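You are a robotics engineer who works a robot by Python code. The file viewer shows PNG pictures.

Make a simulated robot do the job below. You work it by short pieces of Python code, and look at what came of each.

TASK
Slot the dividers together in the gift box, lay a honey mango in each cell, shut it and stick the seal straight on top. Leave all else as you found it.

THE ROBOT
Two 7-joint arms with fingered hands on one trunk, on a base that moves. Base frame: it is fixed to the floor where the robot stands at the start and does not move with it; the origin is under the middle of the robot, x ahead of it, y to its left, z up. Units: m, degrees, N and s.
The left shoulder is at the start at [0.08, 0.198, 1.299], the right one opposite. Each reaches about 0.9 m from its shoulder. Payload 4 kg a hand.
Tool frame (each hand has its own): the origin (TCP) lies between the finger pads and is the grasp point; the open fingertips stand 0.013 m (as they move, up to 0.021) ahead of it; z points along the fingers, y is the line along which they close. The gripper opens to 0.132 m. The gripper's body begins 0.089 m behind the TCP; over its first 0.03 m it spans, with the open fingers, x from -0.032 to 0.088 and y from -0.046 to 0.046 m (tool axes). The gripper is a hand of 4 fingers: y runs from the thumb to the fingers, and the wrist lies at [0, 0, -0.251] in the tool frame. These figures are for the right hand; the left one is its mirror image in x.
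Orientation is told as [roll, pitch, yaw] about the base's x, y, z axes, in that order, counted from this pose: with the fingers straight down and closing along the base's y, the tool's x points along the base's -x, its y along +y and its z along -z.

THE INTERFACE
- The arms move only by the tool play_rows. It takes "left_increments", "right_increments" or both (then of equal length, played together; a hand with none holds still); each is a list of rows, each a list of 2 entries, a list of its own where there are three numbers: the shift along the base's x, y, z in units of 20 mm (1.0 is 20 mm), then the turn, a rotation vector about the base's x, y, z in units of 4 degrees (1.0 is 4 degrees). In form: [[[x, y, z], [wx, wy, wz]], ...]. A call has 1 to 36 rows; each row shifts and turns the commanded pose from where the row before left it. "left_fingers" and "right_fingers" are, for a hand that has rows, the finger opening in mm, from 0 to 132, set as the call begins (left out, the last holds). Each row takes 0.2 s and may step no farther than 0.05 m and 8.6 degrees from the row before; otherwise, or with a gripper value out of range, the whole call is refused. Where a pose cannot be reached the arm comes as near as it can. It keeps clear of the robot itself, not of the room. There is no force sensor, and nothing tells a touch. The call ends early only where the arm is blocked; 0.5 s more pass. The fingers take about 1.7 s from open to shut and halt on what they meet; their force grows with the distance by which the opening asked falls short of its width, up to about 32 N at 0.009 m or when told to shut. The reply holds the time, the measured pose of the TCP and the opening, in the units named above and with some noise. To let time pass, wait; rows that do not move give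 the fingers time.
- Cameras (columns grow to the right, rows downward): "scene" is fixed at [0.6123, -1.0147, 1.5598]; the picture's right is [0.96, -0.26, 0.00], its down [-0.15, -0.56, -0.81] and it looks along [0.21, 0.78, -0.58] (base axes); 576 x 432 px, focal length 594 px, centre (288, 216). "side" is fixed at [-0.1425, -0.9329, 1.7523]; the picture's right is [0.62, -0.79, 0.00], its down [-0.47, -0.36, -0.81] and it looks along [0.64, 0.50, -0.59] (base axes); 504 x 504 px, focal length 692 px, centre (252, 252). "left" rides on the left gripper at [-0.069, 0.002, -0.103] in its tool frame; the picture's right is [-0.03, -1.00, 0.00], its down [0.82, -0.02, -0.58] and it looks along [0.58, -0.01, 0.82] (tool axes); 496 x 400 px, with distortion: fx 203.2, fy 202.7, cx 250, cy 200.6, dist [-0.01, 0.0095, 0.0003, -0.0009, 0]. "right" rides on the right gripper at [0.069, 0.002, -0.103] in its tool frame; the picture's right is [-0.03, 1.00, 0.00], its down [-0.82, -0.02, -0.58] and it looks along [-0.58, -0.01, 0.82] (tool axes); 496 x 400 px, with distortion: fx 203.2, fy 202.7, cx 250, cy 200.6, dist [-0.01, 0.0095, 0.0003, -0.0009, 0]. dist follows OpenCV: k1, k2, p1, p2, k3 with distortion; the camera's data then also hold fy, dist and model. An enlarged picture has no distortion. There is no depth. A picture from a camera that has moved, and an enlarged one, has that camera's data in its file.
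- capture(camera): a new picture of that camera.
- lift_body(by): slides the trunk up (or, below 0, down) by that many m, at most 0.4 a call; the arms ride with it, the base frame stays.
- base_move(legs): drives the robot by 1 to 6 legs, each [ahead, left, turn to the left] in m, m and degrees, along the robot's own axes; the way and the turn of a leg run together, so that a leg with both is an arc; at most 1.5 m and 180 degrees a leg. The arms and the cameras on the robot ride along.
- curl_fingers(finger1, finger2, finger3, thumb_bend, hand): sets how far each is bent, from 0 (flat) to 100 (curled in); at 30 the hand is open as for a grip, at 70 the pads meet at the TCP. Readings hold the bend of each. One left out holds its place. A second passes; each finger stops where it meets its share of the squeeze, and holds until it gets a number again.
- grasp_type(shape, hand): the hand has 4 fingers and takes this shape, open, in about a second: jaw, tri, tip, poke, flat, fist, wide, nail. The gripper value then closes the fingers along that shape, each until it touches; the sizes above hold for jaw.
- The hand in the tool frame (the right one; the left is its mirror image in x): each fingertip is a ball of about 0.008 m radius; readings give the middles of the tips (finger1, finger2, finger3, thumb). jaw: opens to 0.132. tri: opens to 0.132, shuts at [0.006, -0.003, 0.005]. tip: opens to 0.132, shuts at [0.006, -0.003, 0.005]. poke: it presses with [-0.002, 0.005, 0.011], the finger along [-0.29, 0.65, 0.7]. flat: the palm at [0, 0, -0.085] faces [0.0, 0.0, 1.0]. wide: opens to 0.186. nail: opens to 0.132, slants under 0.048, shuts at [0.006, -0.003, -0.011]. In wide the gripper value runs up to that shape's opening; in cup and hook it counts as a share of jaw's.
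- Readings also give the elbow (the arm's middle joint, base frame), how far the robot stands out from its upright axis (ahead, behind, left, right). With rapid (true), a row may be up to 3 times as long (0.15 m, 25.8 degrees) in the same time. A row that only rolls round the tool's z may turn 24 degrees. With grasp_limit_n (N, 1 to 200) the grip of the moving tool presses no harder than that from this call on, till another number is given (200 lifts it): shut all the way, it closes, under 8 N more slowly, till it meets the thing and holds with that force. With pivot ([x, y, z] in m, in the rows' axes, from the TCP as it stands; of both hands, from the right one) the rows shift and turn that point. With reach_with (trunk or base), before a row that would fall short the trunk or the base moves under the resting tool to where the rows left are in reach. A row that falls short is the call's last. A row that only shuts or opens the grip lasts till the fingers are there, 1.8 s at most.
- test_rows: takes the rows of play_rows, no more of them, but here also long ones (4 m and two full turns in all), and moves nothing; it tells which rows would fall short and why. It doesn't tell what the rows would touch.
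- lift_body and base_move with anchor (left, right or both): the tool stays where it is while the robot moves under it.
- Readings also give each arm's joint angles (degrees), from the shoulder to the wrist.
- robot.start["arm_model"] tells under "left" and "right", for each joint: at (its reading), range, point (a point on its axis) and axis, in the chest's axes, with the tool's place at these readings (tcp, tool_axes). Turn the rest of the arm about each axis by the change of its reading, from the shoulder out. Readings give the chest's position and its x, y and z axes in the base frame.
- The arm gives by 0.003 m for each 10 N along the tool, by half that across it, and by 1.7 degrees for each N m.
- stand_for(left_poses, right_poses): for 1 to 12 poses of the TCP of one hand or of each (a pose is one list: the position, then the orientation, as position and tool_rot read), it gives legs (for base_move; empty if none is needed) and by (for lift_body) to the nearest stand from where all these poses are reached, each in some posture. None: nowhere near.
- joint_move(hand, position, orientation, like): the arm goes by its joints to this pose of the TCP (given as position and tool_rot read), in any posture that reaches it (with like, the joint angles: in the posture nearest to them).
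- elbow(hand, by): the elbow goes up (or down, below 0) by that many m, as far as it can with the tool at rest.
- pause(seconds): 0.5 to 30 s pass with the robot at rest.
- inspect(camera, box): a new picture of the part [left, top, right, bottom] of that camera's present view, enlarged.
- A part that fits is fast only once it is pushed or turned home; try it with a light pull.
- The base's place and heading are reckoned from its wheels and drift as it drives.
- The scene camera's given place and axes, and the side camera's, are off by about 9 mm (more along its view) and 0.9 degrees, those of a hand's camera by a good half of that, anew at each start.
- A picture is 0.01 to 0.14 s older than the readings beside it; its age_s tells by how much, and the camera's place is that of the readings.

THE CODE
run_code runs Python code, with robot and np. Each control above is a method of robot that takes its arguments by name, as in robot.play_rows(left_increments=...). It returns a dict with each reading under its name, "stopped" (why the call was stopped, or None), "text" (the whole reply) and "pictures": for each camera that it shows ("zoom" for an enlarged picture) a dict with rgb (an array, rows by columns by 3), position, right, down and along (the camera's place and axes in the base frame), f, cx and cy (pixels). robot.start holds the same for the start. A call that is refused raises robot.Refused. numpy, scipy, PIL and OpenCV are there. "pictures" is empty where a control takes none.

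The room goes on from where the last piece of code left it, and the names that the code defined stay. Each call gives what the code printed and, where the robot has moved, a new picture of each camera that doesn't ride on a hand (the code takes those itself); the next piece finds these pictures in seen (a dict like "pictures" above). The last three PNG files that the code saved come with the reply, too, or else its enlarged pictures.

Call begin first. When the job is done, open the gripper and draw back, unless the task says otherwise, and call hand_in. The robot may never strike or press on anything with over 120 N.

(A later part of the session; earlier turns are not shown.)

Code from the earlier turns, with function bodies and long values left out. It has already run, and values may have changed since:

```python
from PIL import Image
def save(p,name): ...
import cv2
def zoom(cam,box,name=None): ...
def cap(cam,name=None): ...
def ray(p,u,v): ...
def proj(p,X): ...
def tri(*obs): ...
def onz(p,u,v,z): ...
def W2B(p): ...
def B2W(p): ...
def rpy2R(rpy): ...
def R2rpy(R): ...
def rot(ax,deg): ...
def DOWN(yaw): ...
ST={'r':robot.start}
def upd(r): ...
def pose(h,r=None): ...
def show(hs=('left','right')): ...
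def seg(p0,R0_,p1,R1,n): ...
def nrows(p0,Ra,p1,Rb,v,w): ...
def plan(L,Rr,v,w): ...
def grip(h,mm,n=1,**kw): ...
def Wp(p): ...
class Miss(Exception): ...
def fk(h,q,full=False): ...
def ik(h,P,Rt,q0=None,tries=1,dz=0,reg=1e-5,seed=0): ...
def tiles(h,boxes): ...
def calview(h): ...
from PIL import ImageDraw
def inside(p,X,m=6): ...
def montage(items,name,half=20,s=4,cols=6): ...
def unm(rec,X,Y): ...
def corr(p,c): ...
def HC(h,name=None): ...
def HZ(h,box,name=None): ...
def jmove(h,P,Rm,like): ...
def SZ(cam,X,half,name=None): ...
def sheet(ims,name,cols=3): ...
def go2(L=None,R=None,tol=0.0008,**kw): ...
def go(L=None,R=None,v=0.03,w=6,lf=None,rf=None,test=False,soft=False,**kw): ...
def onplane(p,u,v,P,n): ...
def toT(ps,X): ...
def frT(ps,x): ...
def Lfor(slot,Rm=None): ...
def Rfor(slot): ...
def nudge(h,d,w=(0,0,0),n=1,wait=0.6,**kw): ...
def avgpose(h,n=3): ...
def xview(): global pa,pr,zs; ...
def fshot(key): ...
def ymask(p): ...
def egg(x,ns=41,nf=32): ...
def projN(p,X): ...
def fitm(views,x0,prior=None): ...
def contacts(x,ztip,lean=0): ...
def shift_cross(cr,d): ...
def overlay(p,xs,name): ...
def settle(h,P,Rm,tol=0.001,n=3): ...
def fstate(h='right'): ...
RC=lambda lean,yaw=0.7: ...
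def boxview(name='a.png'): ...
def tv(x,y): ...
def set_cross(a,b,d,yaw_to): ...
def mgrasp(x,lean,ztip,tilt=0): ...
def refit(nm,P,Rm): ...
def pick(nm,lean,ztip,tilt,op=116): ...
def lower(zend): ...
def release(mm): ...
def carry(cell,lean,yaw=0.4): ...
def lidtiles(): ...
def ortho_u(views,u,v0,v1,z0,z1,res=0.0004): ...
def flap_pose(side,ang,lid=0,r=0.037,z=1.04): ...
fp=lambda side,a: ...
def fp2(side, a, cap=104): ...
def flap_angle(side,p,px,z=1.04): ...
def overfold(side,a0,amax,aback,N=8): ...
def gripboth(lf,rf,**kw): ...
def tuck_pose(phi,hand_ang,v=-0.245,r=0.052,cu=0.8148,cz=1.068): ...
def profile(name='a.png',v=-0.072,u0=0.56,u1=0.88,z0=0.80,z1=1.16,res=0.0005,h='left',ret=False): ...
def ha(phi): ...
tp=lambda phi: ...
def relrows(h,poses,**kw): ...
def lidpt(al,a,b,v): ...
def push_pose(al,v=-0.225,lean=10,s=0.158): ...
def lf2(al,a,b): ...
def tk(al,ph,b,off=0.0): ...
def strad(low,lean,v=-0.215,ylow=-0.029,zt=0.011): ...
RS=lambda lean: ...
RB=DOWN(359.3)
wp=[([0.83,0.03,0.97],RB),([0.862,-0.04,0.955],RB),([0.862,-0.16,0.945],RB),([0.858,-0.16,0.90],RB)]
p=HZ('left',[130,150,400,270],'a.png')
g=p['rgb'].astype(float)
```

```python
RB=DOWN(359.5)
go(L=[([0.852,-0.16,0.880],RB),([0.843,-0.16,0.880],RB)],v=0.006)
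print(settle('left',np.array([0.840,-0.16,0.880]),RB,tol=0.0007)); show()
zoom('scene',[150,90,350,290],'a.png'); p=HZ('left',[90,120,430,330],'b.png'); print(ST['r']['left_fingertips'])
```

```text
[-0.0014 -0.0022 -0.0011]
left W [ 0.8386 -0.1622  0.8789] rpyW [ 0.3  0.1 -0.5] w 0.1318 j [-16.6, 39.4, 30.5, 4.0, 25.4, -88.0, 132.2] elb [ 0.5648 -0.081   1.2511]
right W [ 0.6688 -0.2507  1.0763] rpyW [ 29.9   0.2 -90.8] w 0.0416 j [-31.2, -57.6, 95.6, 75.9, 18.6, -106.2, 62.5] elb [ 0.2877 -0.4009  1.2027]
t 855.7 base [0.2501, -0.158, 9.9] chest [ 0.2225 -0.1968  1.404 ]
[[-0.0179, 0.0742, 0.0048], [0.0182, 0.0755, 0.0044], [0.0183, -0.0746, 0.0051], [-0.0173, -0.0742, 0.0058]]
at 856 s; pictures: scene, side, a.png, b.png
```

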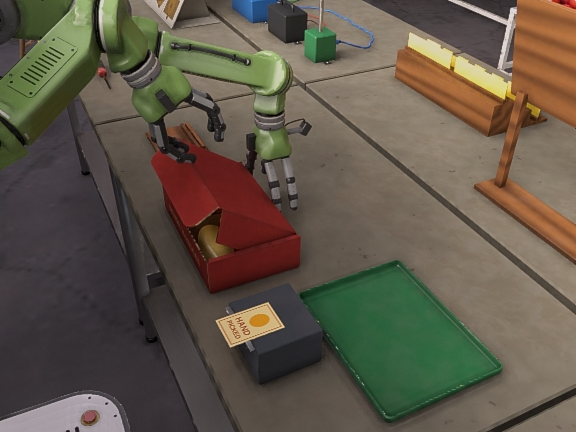

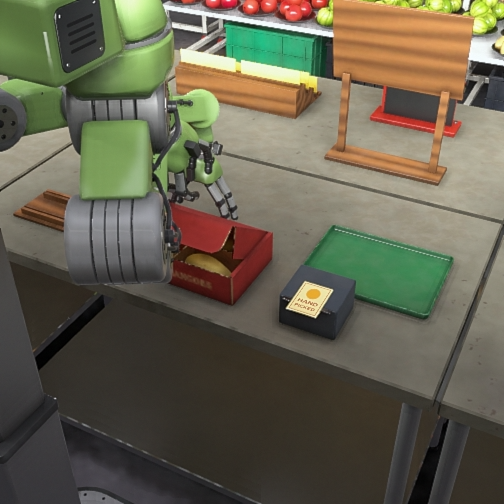

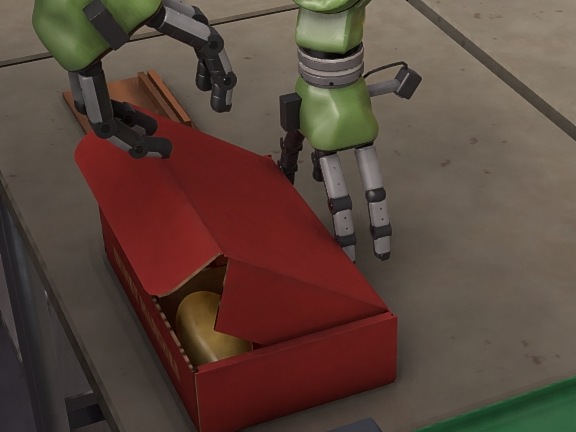

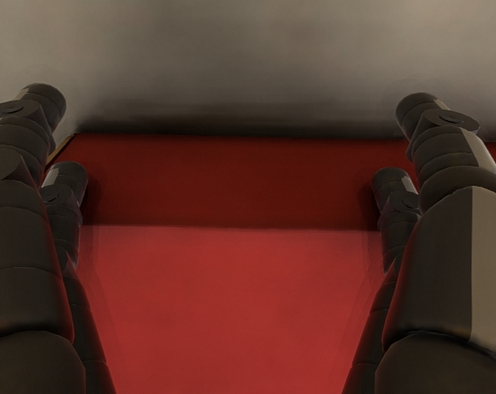

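```python
def backwall():
    p=HZ('left',[150,140,380,260]); g=p['rgb'].astype(float); out=[]
    for x in (140,250,360):
        c=g[:,x-5:x+5].mean(1); red=c[:,0]-c[:,1]
        d1=np.diff(cv2.GaussianBlur(red[:,None],(1,5),0)[:,0]); d2=np.diff(cv2.GaussianBlur(c[:,0][:,None],(1,5),0)[:,0])
        H=len(red); y1=np.argmax(d1[:int(H*0.5)])+1; y2=int(H*0.55)+np.argmax(d2[int(H*0.55):])+1
        out.append((onz(p,x,y1,0.819)[:2].round(4).tolist(),onz(p,x,y2,0.895)[0].round(4)))
    print('back wall',out)
backwall()
def SP(al,ph,lean,b=0.038,off=0.0095,v=-0.212): return strad(tk(al,ph,b,off),lean,v,ylow=-0.0285,zt=0.0055)
P,Rm=SP(35.5,67,30,off=0.022)
go(R=[(P+[0,0,0.03],Rm),(P,Rm)],v=0.015); print(settle('right',P,Rm)); show()
zoom('scene',[140,120,320,300],'a.png'); pr=HC('right','b.png')
```

```text
back wall [([0.8104, -0.1279], np.float64(0.8106)), ([0.8105, -0.1748], np.float64(0.8102)), ([0.8101, -0.2218], np.float64(0.8102))]
[ 0.0004  0.0002 -0.0009]
left W [ 0.8386 -0.1624  0.8788] rpyW [ 0.3  0.1 -0.5] w 0.1318 j [-16.6, 39.7, 31.1, 2.7, 25.2, -87.3, 132.0] elb [ 0.5662 -0.0803  1.254 ]
right W [ 0.6484 -0.2121  1.0119] rpyW [ 30.3   0.  -90.8] w 0.0416 j [-40.4, -54.7, 87.4, 72.4, 10.4, -98.2, 69.6] elb [ 0.2853 -0.4059  1.1854]
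t 857.9 base [0.2501, -0.158, 9.9] chest [ 0.2221 -0.1967  1.4042]
at 858 s; pictures: scene, side, a.png, b.png
```

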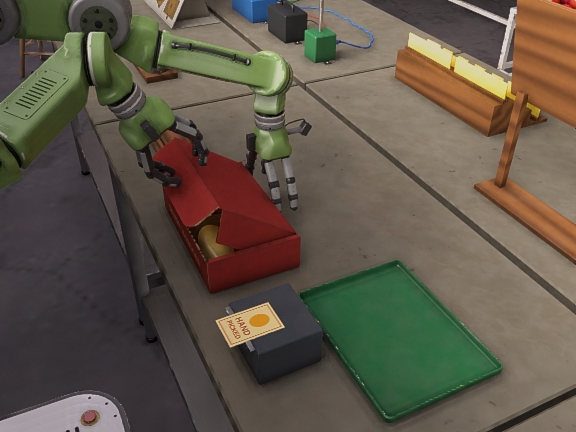

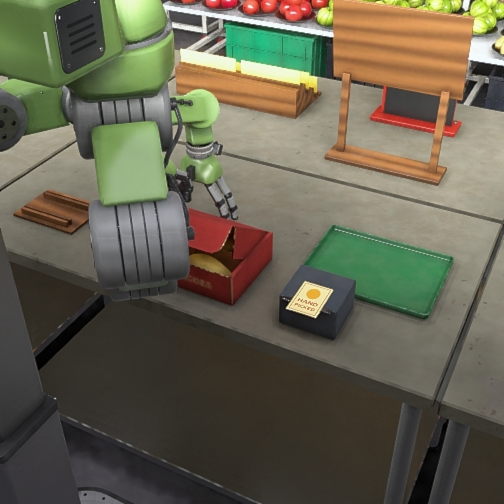

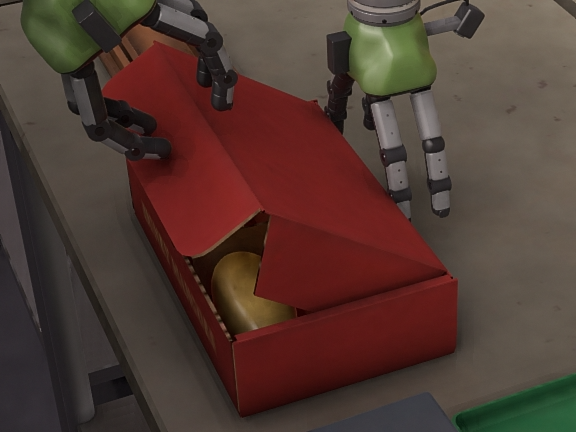

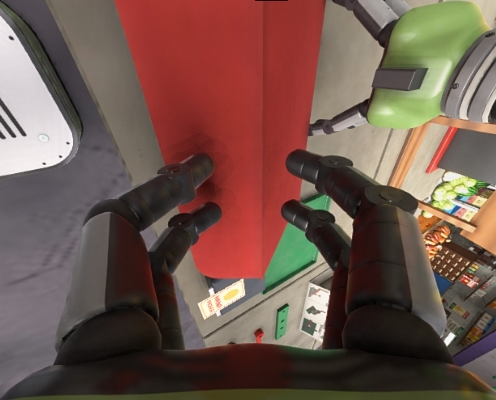

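```python
H2=np.array([0.8085,0.895])
ps=Wp(zoom('scene',[190,190,310,300],'s.png')); print(ps['rgb'].shape)
for X in ([0.6295,-0.355,0.895],[0.809,-0.357,0.895],[0.6295,-0.355,0.819],[0.809,-0.357,0.819]): print(proj(ps,X))
im=Image.fromarray(np.clip(ps['rgb'].astype(float)**0.8*4,0,255).astype(np.uint8)).resize((ps['rgb'].shape[1]*2,ps['rgb'].shape[0]*2),Image.BICUBIC); im.save('a.png')
```

```text
(432, 576, 3)
[122.325  314.4741]
[494.3414 206.8996]
[135.544  441.8419]
[492.0739 331.5599]
at 858 s; pictures: s.png, a.png
```

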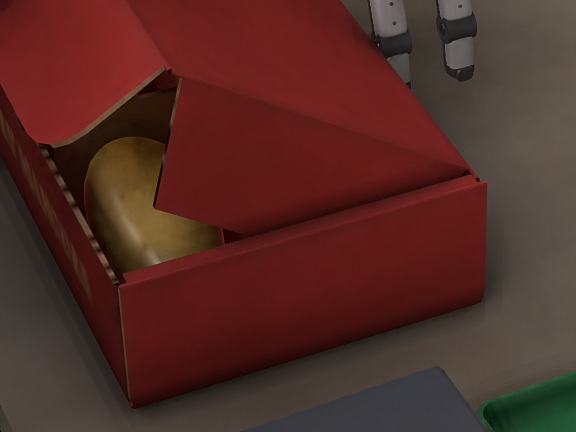

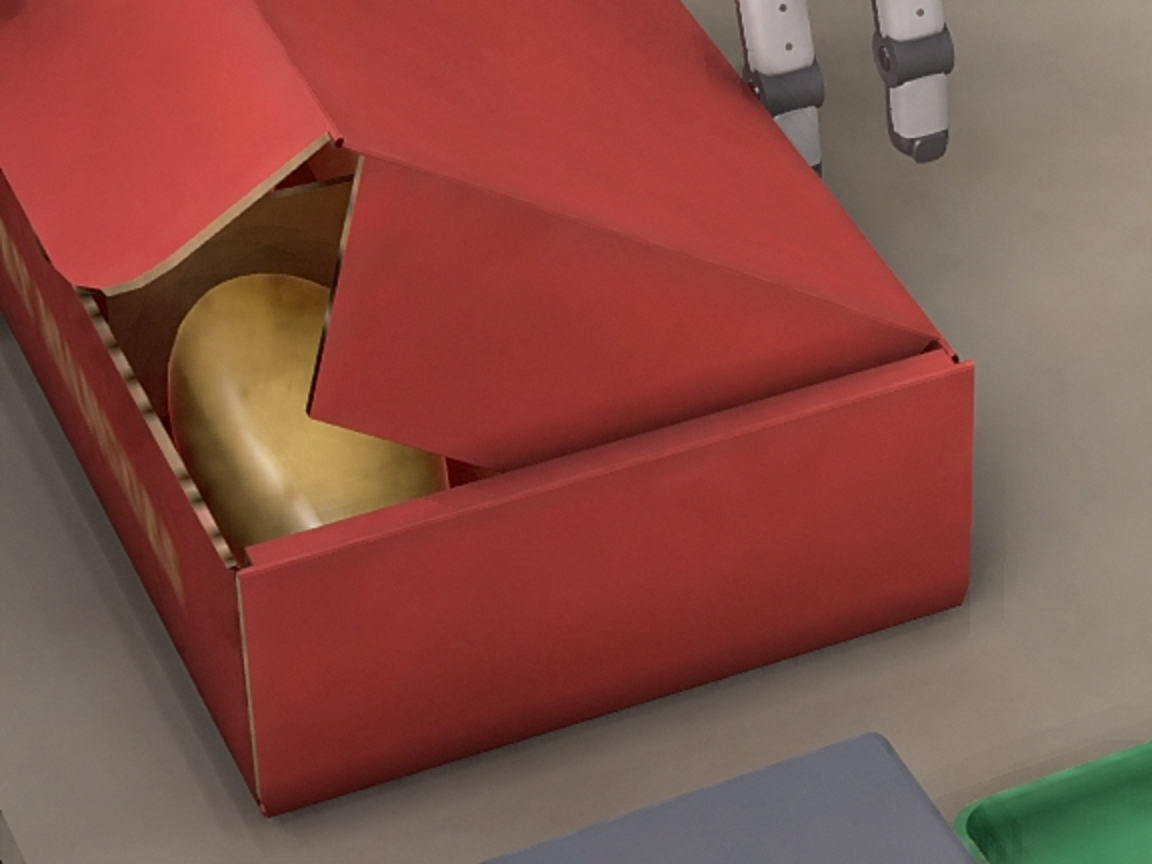

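```python
def sprof(name='a.png',v=-0.3385,u0=0.59,u1=0.73,z0=0.87,z1=1.01,res=0.00025,mark=None):
    p=Wp(zoom('scene',[170,190,290,280])); sc=p['f']/ps['f']
    us=np.arange(u0,u1,res);zs=np.arange(z1,z0,-res);Z,U=np.meshgrid(zs,us,indexing='ij');X=np.stack([U,0*Z+v,Z],-1).reshape(-1,3)
    c=(projN(p,X).reshape(*Z.shape,2)+np.array([-4,-31])*sc).astype(np.float32)-0.5
    o=cv2.remap(p['rgb'],c[...,0],c[...,1],cv2.INTER_CUBIC)
    im=Image.fromarray(np.clip(o.astype(float)**0.8*4,0,255).astype(np.uint8));d=ImageDraw.Draw(im)
    for u_ in np.arange(np.ceil(u0/0.01)*0.01,u1,0.01): x=(u_-u0)/res;d.line([(x,0),(x,8)],fill=(0,255,255));d.text((x-10,9),f'{u_:.2f}',fill=(0,255,255))
    for z_ in np.arange(np.ceil(z0/0.01)*0.01,z1,0.01): y=(z1-z_)/res;d.line([(0,y),(8,y)],fill=(0,255,255));d.text((10,y-5),f'{z_:.2f}',fill=(0,255,255))
    if mark:
        al,ph=mark; pts=[lf2(al,0.1,0),lf2(al,0.172,0),tk(al,ph,0.066)]
        for q in pts: x,y=(q[0]-0.0012-u0)/res,(z1-q[1])/res; d.ellipse([x-3,y-3,x+3,y+3],outline=(0,255,0))
    if name: im.save(name)
    return np.array(im)
im0=sprof(None,mark=(35.5,67))
seq=[SP(35.5,67,30,off=0.022),SP(35.5,67,30,off=0.016),SP(35.5,67,30),SP(34,71,30),SP(32.5,75,30),SP(31.3,79,30),SP(30.2,83,30),SP(29.3,87,30)]
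relrows('right',seq); show(); fstate('right')
im1=sprof(None,mark=(29.3,87)); sheet([im0,im1],'a.png',2); pr=HC('right','b.png'); backwall()
```

```text
err [ 0.001   0.0004 -0.0017]
left W [ 0.8384 -0.1622  0.8789] rpyW [ 0.2 -0.1 -0.5] w 0.1317 j [-16.5, 40.8, 30.4, 1.2, 24.6, -85.9, 131.4] elb [ 0.5669 -0.0817  1.2586]
right W [ 0.6531 -0.2119  0.9694] rpyW [ 30.   -0.4 -90.9] w 0.0412 j [-39.7, -51.0, 81.9, 68.5, 7.3, -91.2, 67.9] elb [ 0.2871 -0.4018  1.1755]
t 860.3 base [0.2501, -0.158, 9.9] chest [ 0.2221 -0.1971  1.4057]
0.0412 [57.0, 58.0, 57.0, 58.0] [0.0292, 0.0284, -0.0297, -0.0289]
back wall [([0.8108, -0.1281], np.float64(0.8109)), ([0.8103, -0.1749], np.float64(0.8108)), ([0.8104, -0.2218], np.float64(0.8108))]
at 860 s; pictures: scene, side, a.png, b.png
```

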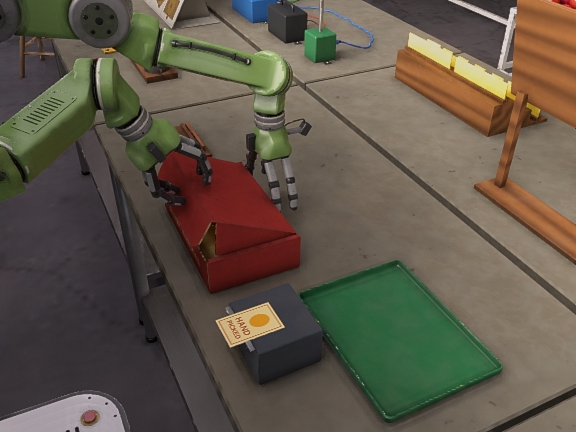

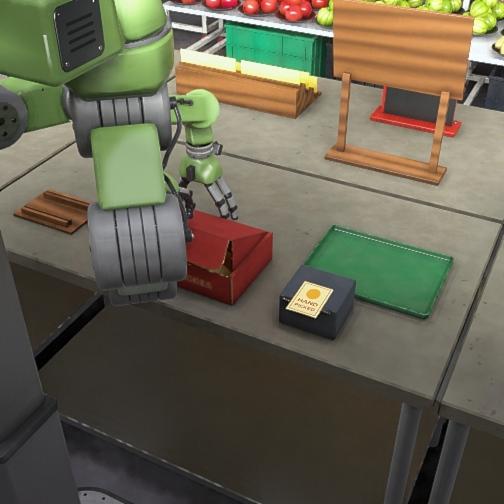

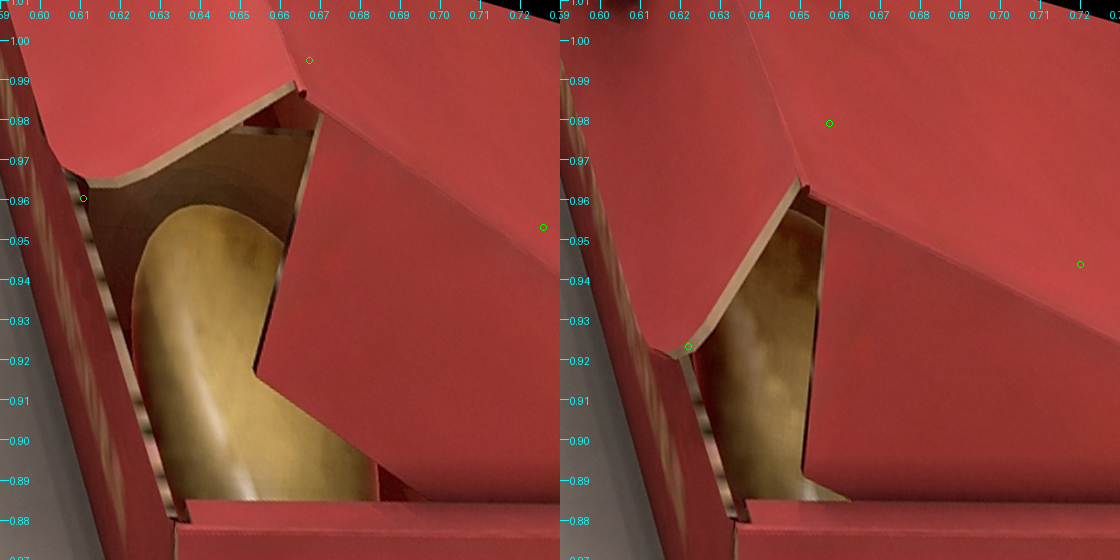

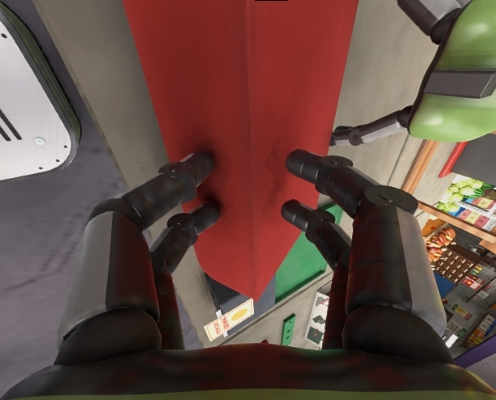

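```python
relrows('right',seq[::-1])
im0=sprof(None,mark=(35.5,67))
P,Rm=SP(35.5,67,28,b=0.050,off=0.022); go(R=(P,Rm),v=0.008); print(settle('right',P,Rm))
pr=HC('right','c.png')
seq2=[SP(35.5,67,28,b=0.050,off=0.022),SP(35.5,67,28,b=0.050,off=0.016),SP(35.5,67,28,b=0.050)]+[SP(a,f,28,b=b) for a,f,b in [(34.5,71,0.049),(33.5,75,0.0475),(32.6,79,0.046),(31.8,83,0.045),(31,87,0.044),(30.3,91,0.043)]]
relrows('right',seq2); show(); fstate('right')
im1=sprof(None,mark=(30.3,91)); sheet([im0,im1],'a.png',2); pr=HC('right','b.png'); backwall()
```

```text
err [ 0.002  -0.0015 -0.001 ]
[-0.0013 -0.0015 -0.0017]
err [-0.0022 -0.0002  0.    ]
left W [ 0.8384 -0.162   0.8791] rpyW [ 0.4 -0.1 -0.4] w 0.132 j [-16.5, 40.8, 30.6, 1.0, 24.6, -85.9, 131.5] elb [ 0.5682 -0.0798  1.2573]
right W [ 0.6511 -0.2125  0.9672] rpyW [ 27.7  -0.1 -90.8] w 0.043 j [-38.6, -48.7, 80.0, 69.3, 10.8, -94.4, 67.6] elb [ 0.2921 -0.3982  1.1675]
t 871.7 base [0.2501, -0.158, 9.9] chest [ 0.2215 -0.1968  1.4061]
0.043 [57.0, 57.0, 57.0, 57.0] [0.0292, 0.0286, -0.0284, -0.0292]
back wall [([0.8105, -0.1278], np.float64(0.8105)), ([0.8101, -0.1746], np.float64(0.8101)), ([0.8102, -0.2216], np.float64(0.8101))]
at 872 s; pictures: scene, side, c.png, a.png, b.png
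```

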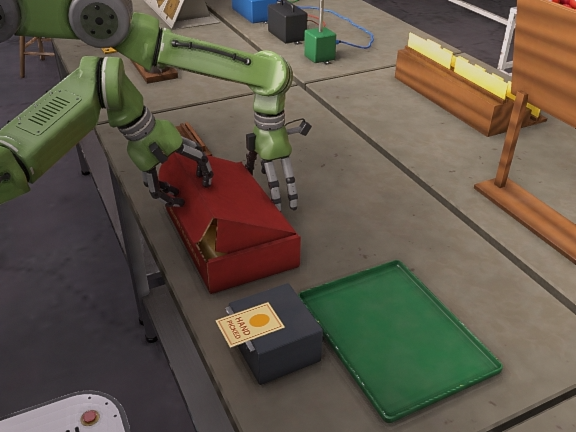

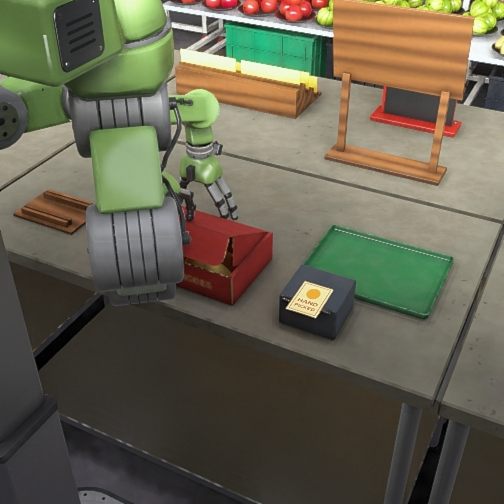

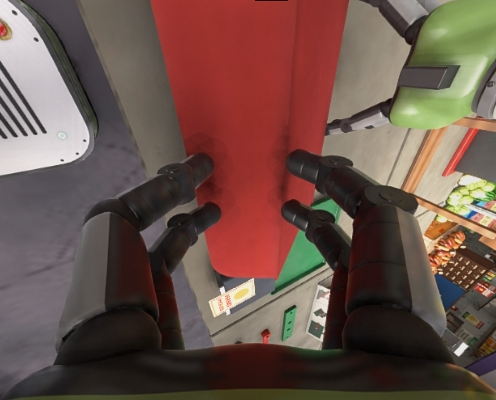

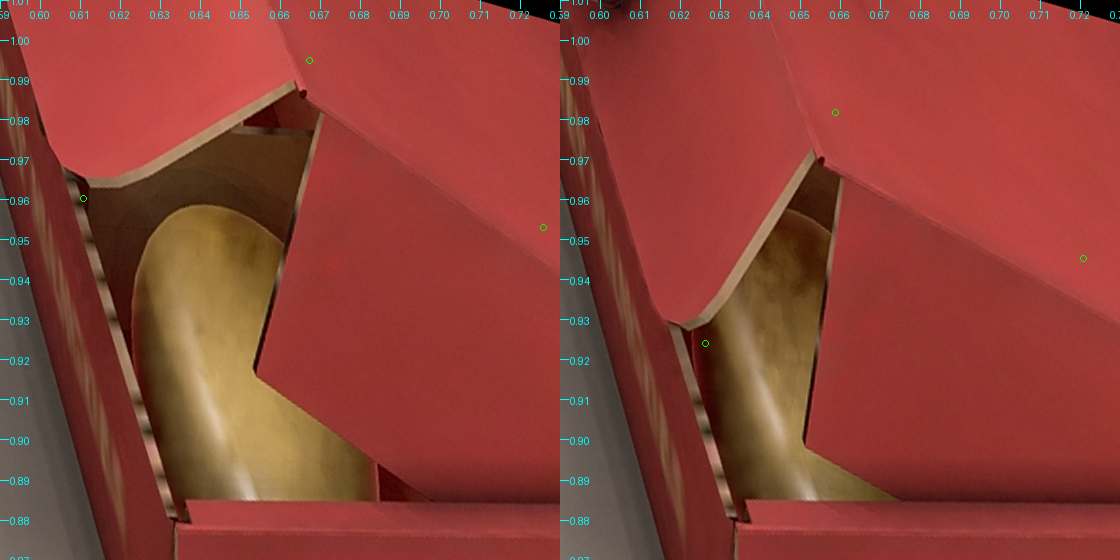

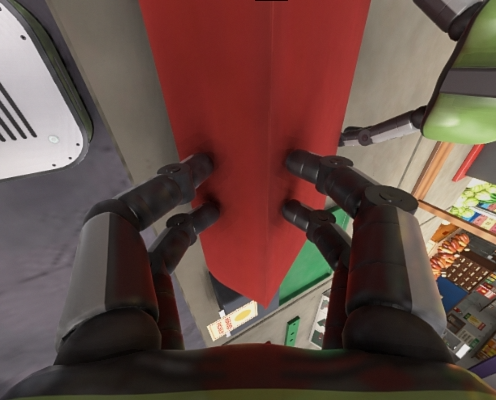

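```python
from scipy.optimize import brentq
def SQ(al,ph,b,off=0.0075,up=0.0088):
    low=tk(al,ph,b,off); A=np.radians(al); e2=np.array([np.sin(A),np.cos(A)])
    f=lambda L:(low+0.058*np.array([np.cos(np.radians(L)),np.sin(np.radians(L))])-H2)@e2-up
    L=brentq(f,-20,90-al); return strad(low,L,-0.2125,ylow=-0.029,zt=0.0055),L
st=[(28.8,85.6,0.040),(28.4,89,0.0394),(28,92.5,0.0388),(27.6,96,0.0382),(27.2,99.5,0.0376),(26.8,103,0.037)]
for s in st: (P,Rm),L=SQ(*s); print(s,P.round(4),round(L,1),tk(s[0],s[1],0.066).round(4))
relrows('right',[pose('right')]+[SQ(*s)[0] for s in st[1:]]); show(); fstate('right')
im1=sprof('a.png',mark=(26.8,103)); pr=HC('right','b.png'); backwall()
```

```text
(28.8, 85.6, 0.04) [ 0.6529 -0.2128  0.9667] 27.2 [0.6216 0.9226]
(28.4, 89, 0.0394) [ 0.6545 -0.2128  0.9645] 27.6 [0.6248 0.9193]
(28, 92.5, 0.0388) [ 0.6563 -0.2128  0.9623] 27.7 [0.6282 0.9162]
(27.6, 96, 0.0382) [ 0.6582 -0.2128  0.9602] 27.5 [0.6318 0.9133]
(27.2, 99.5, 0.0376) [ 0.6602 -0.2128  0.9582] 27.1 [0.6355 0.9107]
(26.8, 103, 0.037) [ 0.6623 -0.2128  0.9563] 26.6 [0.6392 0.9085]
err [-0.0009 -0.0001 -0.0004]
left W [ 0.8385 -0.1616  0.8798] rpyW [ 0.3  0.  -0.6] w 0.132 j [-16.5, 40.9, 30.5, 1.1, 24.6, -85.9, 131.5] elb [ 0.5682 -0.0798  1.2573]
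right W [ 0.6615 -0.2129  0.9559] rpyW [ 26.7   0.2 -91.1] w 0.0424 j [-36.7, -45.6, 78.9, 66.3, 11.8, -93.4, 65.8] elb [ 0.2978 -0.3935  1.1677]
t 873.9 base [0.2501, -0.158, 9.9] chest [ 0.2211 -0.197   1.4052]
0.0424 [57.0, 57.0, 58.0, 57.0] [0.0292, 0.0286, -0.029, -0.0289]
back wall [([0.8104, -0.1282], np.float64(0.8106)), ([0.8105, -0.1751], np.float64(0.8102)), ([0.8101, -0.2221], np.float64(0.8106))]
at 874 s; pictures: scene, side, a.png, b.png
```

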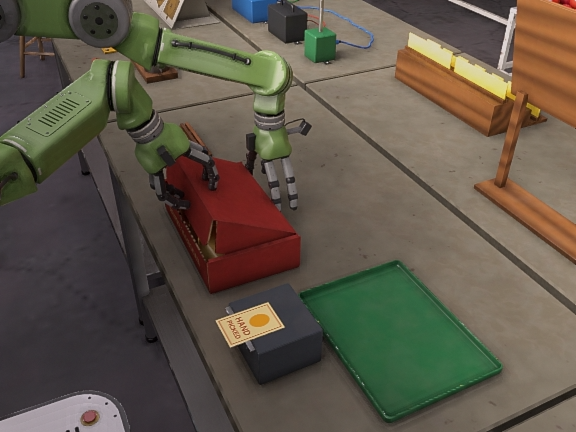

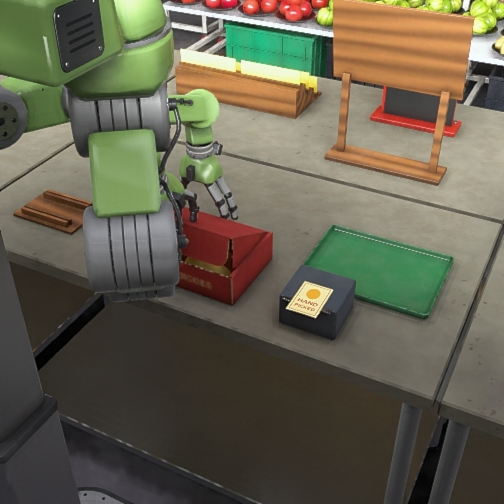

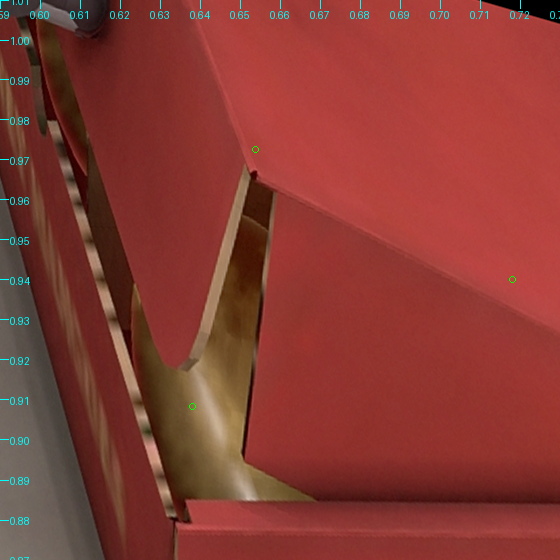

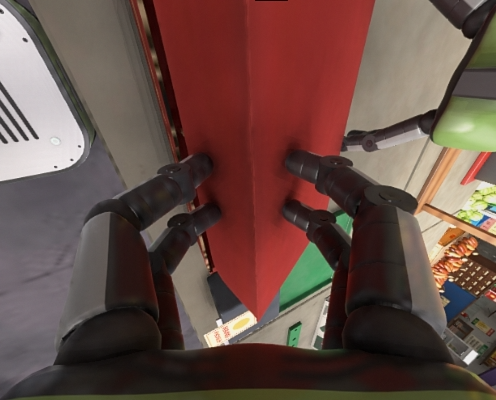

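```python
def gap(zt,name='a.png'):
    p=HZ('right',[110,0,235,160]); g=np.clip(p['rgb'].astype(float)**0.8*4,0,255).astype(np.uint8); im=Image.fromarray(g); d=ImageDraw.Draw(im)
    for z,v,col in((0.893,-0.13,(0,255,255)),(zt,-0.15,(0,255,0))):
        for u in np.arange(0.62,0.6501,0.005):
            x,y=proj(p,[u,v,z]); d.line([(x,y-4),(x,y+4)],fill=col)
            if round(u*1000)%10==0: d.text((x-8,y+5),f'{u:.2f}'[1:],fill=col)
    im=im.resize((im.width*2,im.height*2),Image.BICUBIC); im.save(name); return p
p=gap(0.909)
```

```text
at 874 s; pictures: a.png
```

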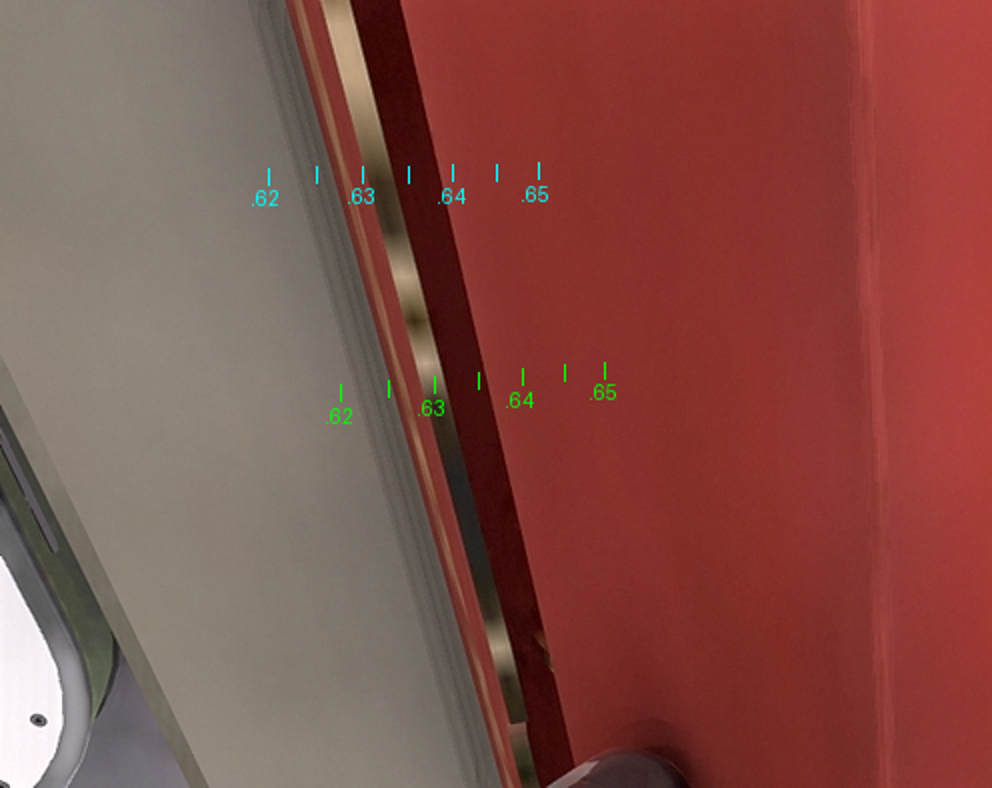

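```python
def phi_for(al,ut): return brentq(lambda f:tk(al,f,0.066)[0]-ut,80,120)
st=[(a,phi_for(a,0.640),b) for a,b in [(26,0.037),(25,0.0368),(24,0.0367),(23,0.0366),(22.2,0.0365)]]
for s in st: (P,Rm),L=SQ(*s); print(np.round(s,3),P.round(4),round(L,1),tk(s[0],s[1],0.066).round(4))
relrows('right',[SQ(26.8,103,0.037)[0]]+[SQ(*s)[0] for s in st]); show(); fstate('right')
im1=sprof('b.png',mark=st[-1][:2]); p=gap(0.896); backwall()
```

```text
[ 26.    103.836   0.037] [ 0.662  -0.2128  0.954 ] 27.3 [0.64   0.9059]
[ 25.    103.981   0.037] [ 0.6612 -0.2128  0.9515] 28.0 [0.64   0.9029]
[ 24.    104.08    0.037] [ 0.6604 -0.2128  0.9489] 28.8 [0.64   0.8999]
[ 23.    104.133   0.037] [ 0.6596 -0.2128  0.9463] 29.7 [0.64  0.897]
[ 22.2   104.143   0.036] [ 0.659  -0.2128  0.9443] 30.3 [0.64   0.8946]
err [0.0003 0.0011 0.0002]
left W [ 0.8385 -0.1613  0.8796] rpyW [ 0.5 -0.1 -0.4] w 0.131 j [-16.6, 40.9, 30.5, 1.1, 24.6, -85.9, 131.5] elb [ 0.5682 -0.0798  1.2573]
right W [ 0.6592 -0.2117  0.9445] rpyW [ 30.1   0.  -90.9] w 0.0424 j [-38.6, -47.1, 75.6, 68.4, 6.1, -87.3, 66.4] elb [ 0.2866 -0.4028  1.1602]
t 875.9 base [0.2501, -0.158, 9.9] chest [ 0.2213 -0.1967  1.4052]
0.0424 [57.0, 57.0, 58.0, 57.0] [0.0299, 0.0286, -0.0279, -0.0289]
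back wall [([0.8105, -0.1277], np.float64(0.8108)), ([0.8106, -0.1745], np.float64(0.8109)), ([0.8102, -0.2215], np.float64(0.8109))]
at 876 s; pictures: scene, side, b.png, a.png
```

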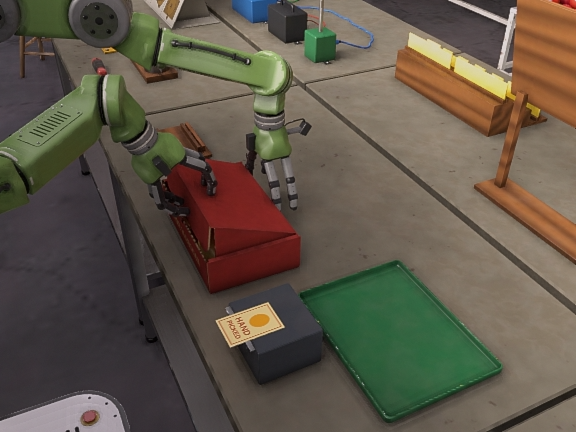

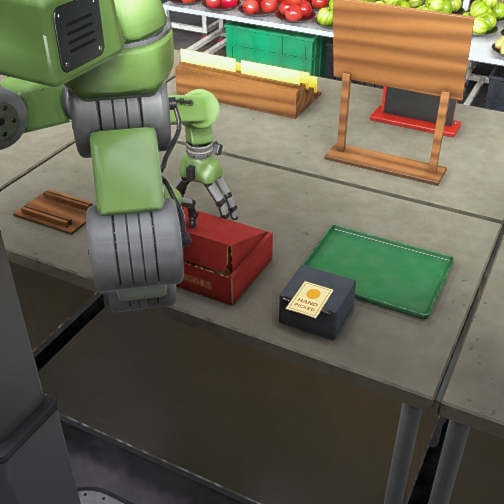

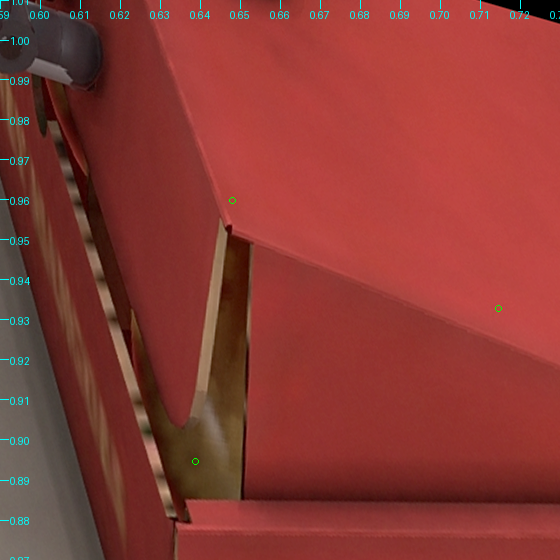

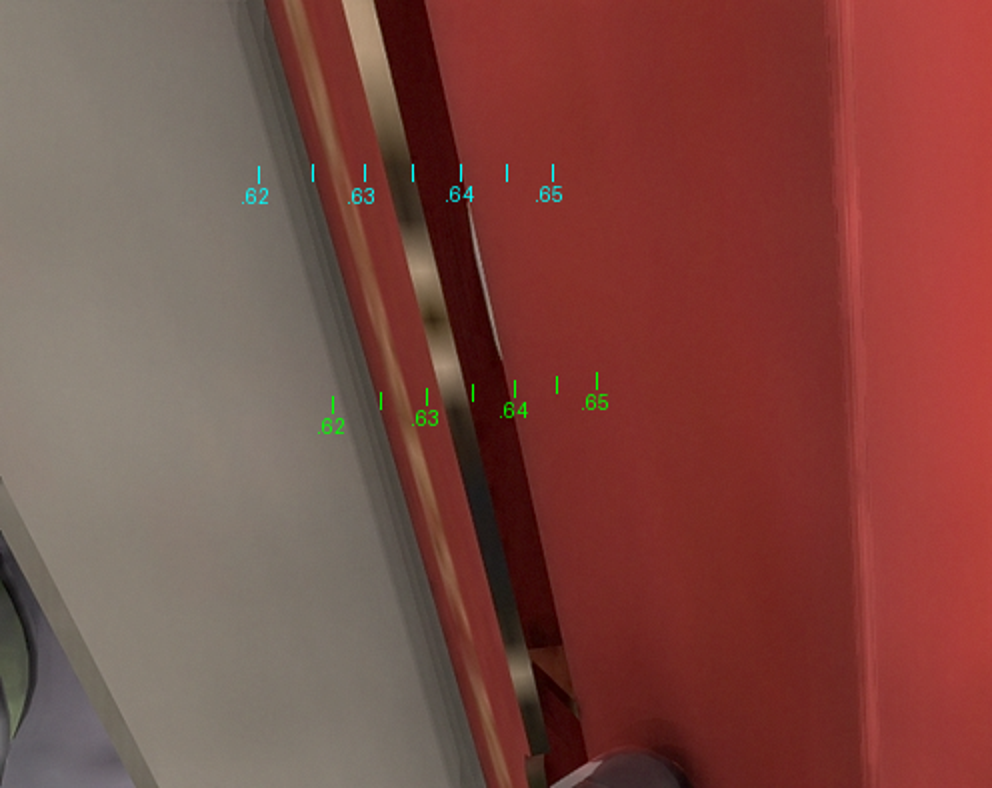

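```python
s0=st[-1]
st=[(a,phi_for(a,ut),0.0365) for a,ut in [(21,0.6392),(20,0.6382),(19,0.637),(18,0.636),(17,0.635),(16.4,0.634)]]
for s in st: (P,Rm),L=SQ(*s); print(np.round(s,3),P.round(4),round(L,1),tk(s[0],s[1],0.066).round(4))
relrows('right',[SQ(*s0)[0]]+[SQ(*s)[0] for s in st]); show(); fstate('right')
im1=sprof('b.png',mark=st[-1][:2]); p=gap(0.88); backwall()
```

```text
[ 21.    103.404   0.036] [ 0.6575 -0.2128  0.9413] 31.5 [0.6392 0.8912]
[ 20.    102.449   0.036] [ 0.6561 -0.2128  0.9389] 32.6 [0.6382 0.8884]
[ 19.    101.276   0.036] [ 0.6547 -0.2128  0.9365] 33.6 [0.637  0.8856]
[ 18.    100.234   0.036] [ 0.6533 -0.2128  0.934 ] 34.6 [0.636  0.8828]
[17.    99.149  0.036] [ 0.652  -0.2127  0.9315] 35.5 [0.635  0.8799]
[16.4   98.126  0.036] [ 0.651  -0.2127  0.93  ] 36.1 [0.634  0.8782]
err [ 0.001  -0.0011 -0.0006]
left W [ 0.8386 -0.1617  0.8796] rpyW [ 0.3  0.  -0.6] w 0.1317 j [-16.5, 40.8, 30.7, 1.0, 24.7, -86.0, 131.5] elb [ 0.5682 -0.0798  1.2573]
right W [ 0.652  -0.2138  0.9294] rpyW [ 35.9   0.4 -90.9] w 0.0424 j [-42.3, -49.7, 71.3, 71.4, -3.0, -79.3, 70.0] elb [ 0.2741 -0.4154  1.154 ]
t 878.2 base [0.2501, -0.158, 9.9] chest [ 0.2221 -0.1965  1.4058]
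0.0424 [57.0, 57.0, 57.0, 57.0] [0.0293, 0.0284, -0.029, -0.0289]
back wall [([0.8105, -0.1282], np.float64(0.811)), ([0.8101, -0.175], np.float64(0.8109)), ([0.8102, -0.222], np.float64(0.8105))]
at 878 s; pictures: scene, side, b.png, a.png
```

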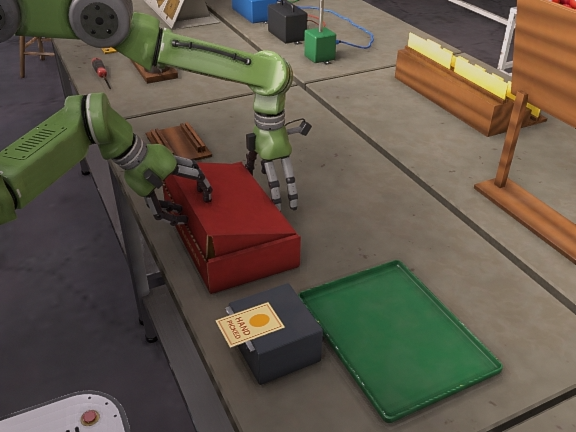

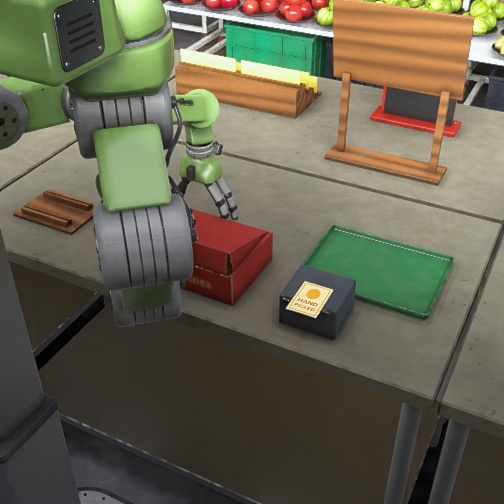

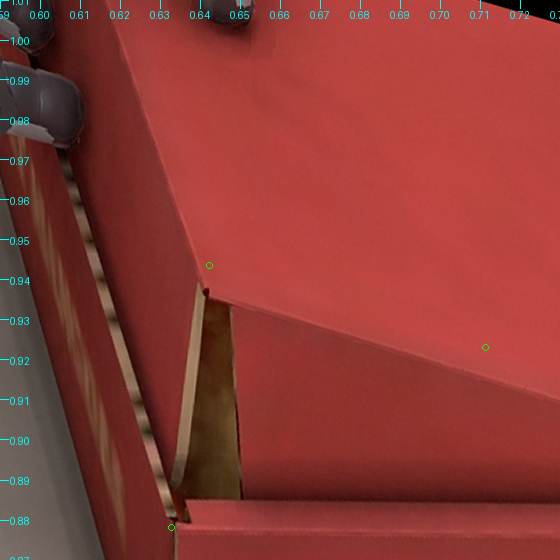

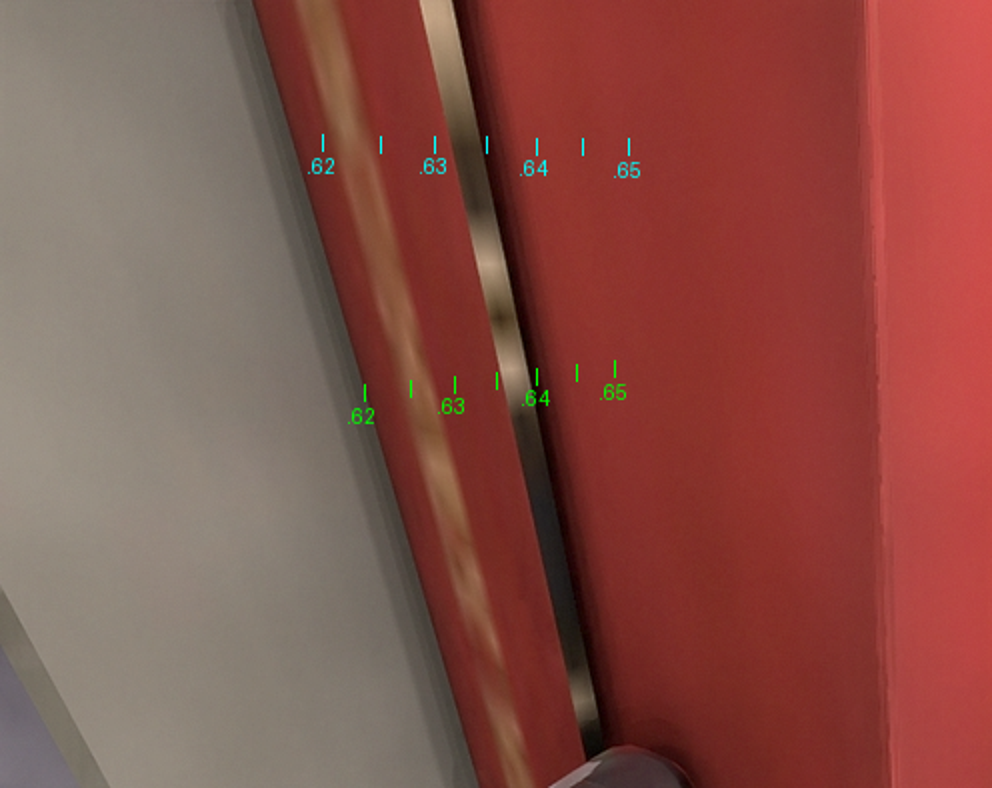

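```python
def UP(al,a,lean,off=0.0085): return strad(lf2(al,a,off),lean,-0.2125,ylow=0.029,zt=0.0055)
sq=[UP(16.4-0.6*t,0.1377-0.004*t,36-30*t) for t in np.linspace(0,1,9)]
print(sq[0][0],pose('right')[0])
relrows('right',sq); im0=sprof(None)
sq=[UP(a,0.1337-(15.8-a)*0.00014,6) for a in (15.8,14.5,13,11.5,10,8.5,7)]
relrows('right',sq); show(); fstate('right')
im1=sprof(None); sheet([im0,im1],'a.png',2); pr=HC('right','b.png'); backwall()
```

```text
[ 0.6521 -0.2122  0.9294] [ 0.652  -0.2138  0.9294]
err [-0.     -0.0012  0.0003]
err [ 0.0004 -0.0007  0.0015]
left W [ 0.84   -0.1609  0.8791] rpyW [ 0.4  0.  -0.5] w 0.1311 j [-16.6, 40.6, 30.9, 1.0, 24.7, -85.9, 131.5] elb [ 0.5661 -0.0795  1.2572]
right W [ 0.6491 -0.2128  0.9235] rpyW [  6.2   0.3 -90.6] w 0.0422 j [-29.8, -32.0, 81.0, 46.9, 32.4, -109.9, 65.5] elb [ 0.3495 -0.365   1.1822]
t 883.1 base [0.2501, -0.158, 9.9] chest [ 0.2239 -0.1964  1.4047]
0.0422 [57.0, 57.0, 57.0, 57.0] [0.0293, 0.0284, -0.029, -0.0289]
back wall [([0.8106, -0.128], np.float64(0.811)), ([0.8101, -0.1748], np.float64(0.8109)), ([0.8102, -0.2217], np.float64(0.8105))]
at 883 s; pictures: scene, side, a.png, b.png
```

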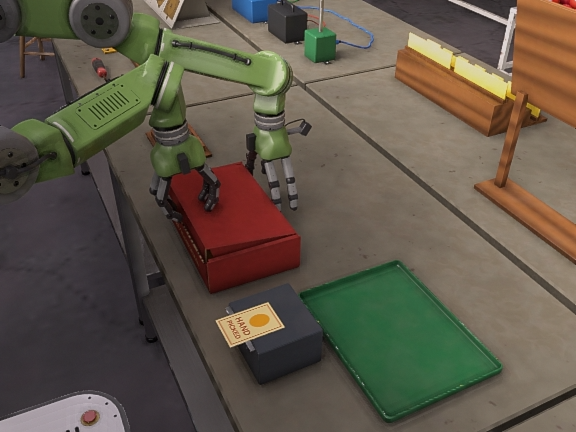

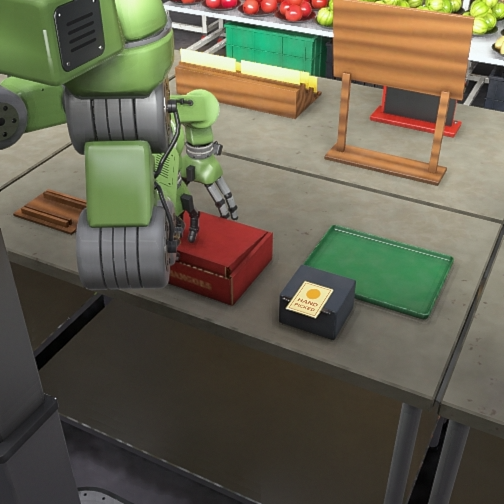

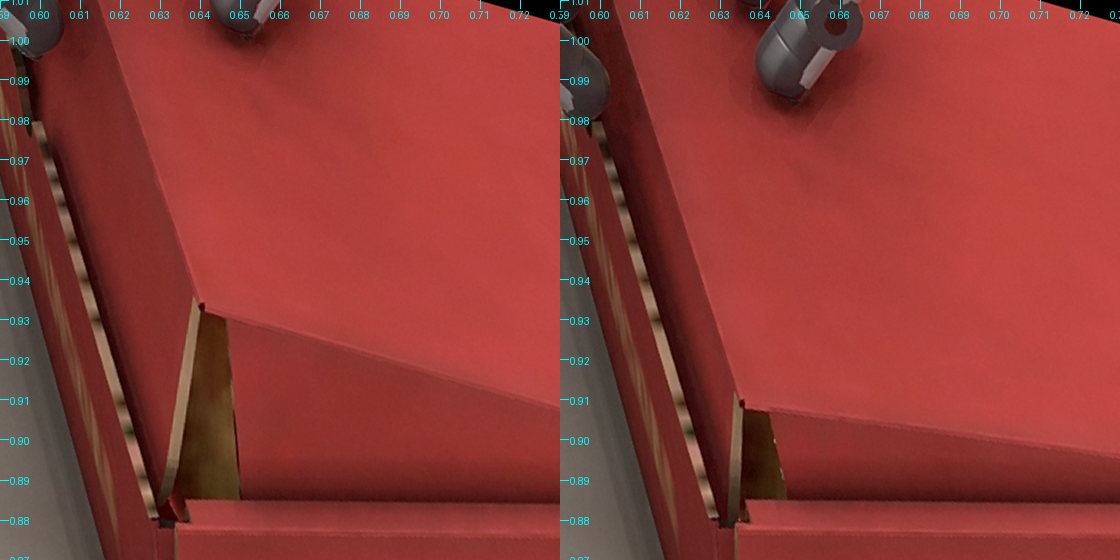

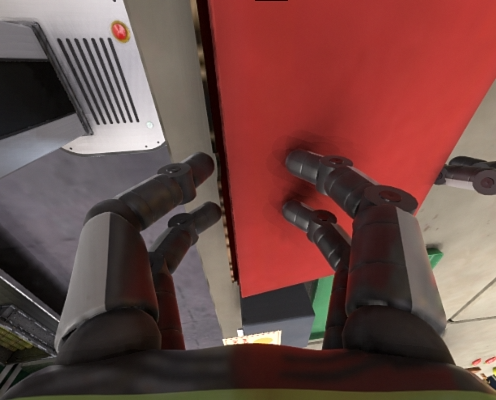

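```python
sq=[UP(a,0.1337-(15.8-a)*0.00014,6) for a in (7,6,5,4,3,2,1,0)]
relrows('right',sq); show(); fstate('right')
im1=sprof('a.png'); pr=HC('right','b.png'); zoom('scene',[150,150,320,300],'c.png'); backwall()
```

```text
err [ 0.001   0.0002 -0.0013]
left W [ 0.8399 -0.1611  0.8793] rpyW [ 0.4  0.  -0.5] w 0.132 j [-16.6, 40.6, 30.8, 1.0, 24.7, -85.9, 131.5] elb [ 0.5661 -0.0795  1.2572]
right W [ 0.6486 -0.2119  0.9046] rpyW [  6.    0.2 -90.9] w 0.0428 j [-30.0, -30.7, 78.2, 46.0, 31.0, -106.8, 64.3] elb [ 0.3532 -0.3632  1.1744]
t 885.5 base [0.2501, -0.158, 9.9] chest [ 0.2236 -0.1967  1.4047]
0.0428 [57.0, 57.0, 57.0, 57.0] [0.0293, 0.0293, -0.0291, -0.0289]
back wall [([0.8105, -0.1283], np.float64(0.8108)), ([0.81, -0.1751], np.float64(0.8107)), ([0.8101, -0.2221], np.float64(0.8107))]
at 886 s; pictures: scene, side, a.png, b.png, c.png
```

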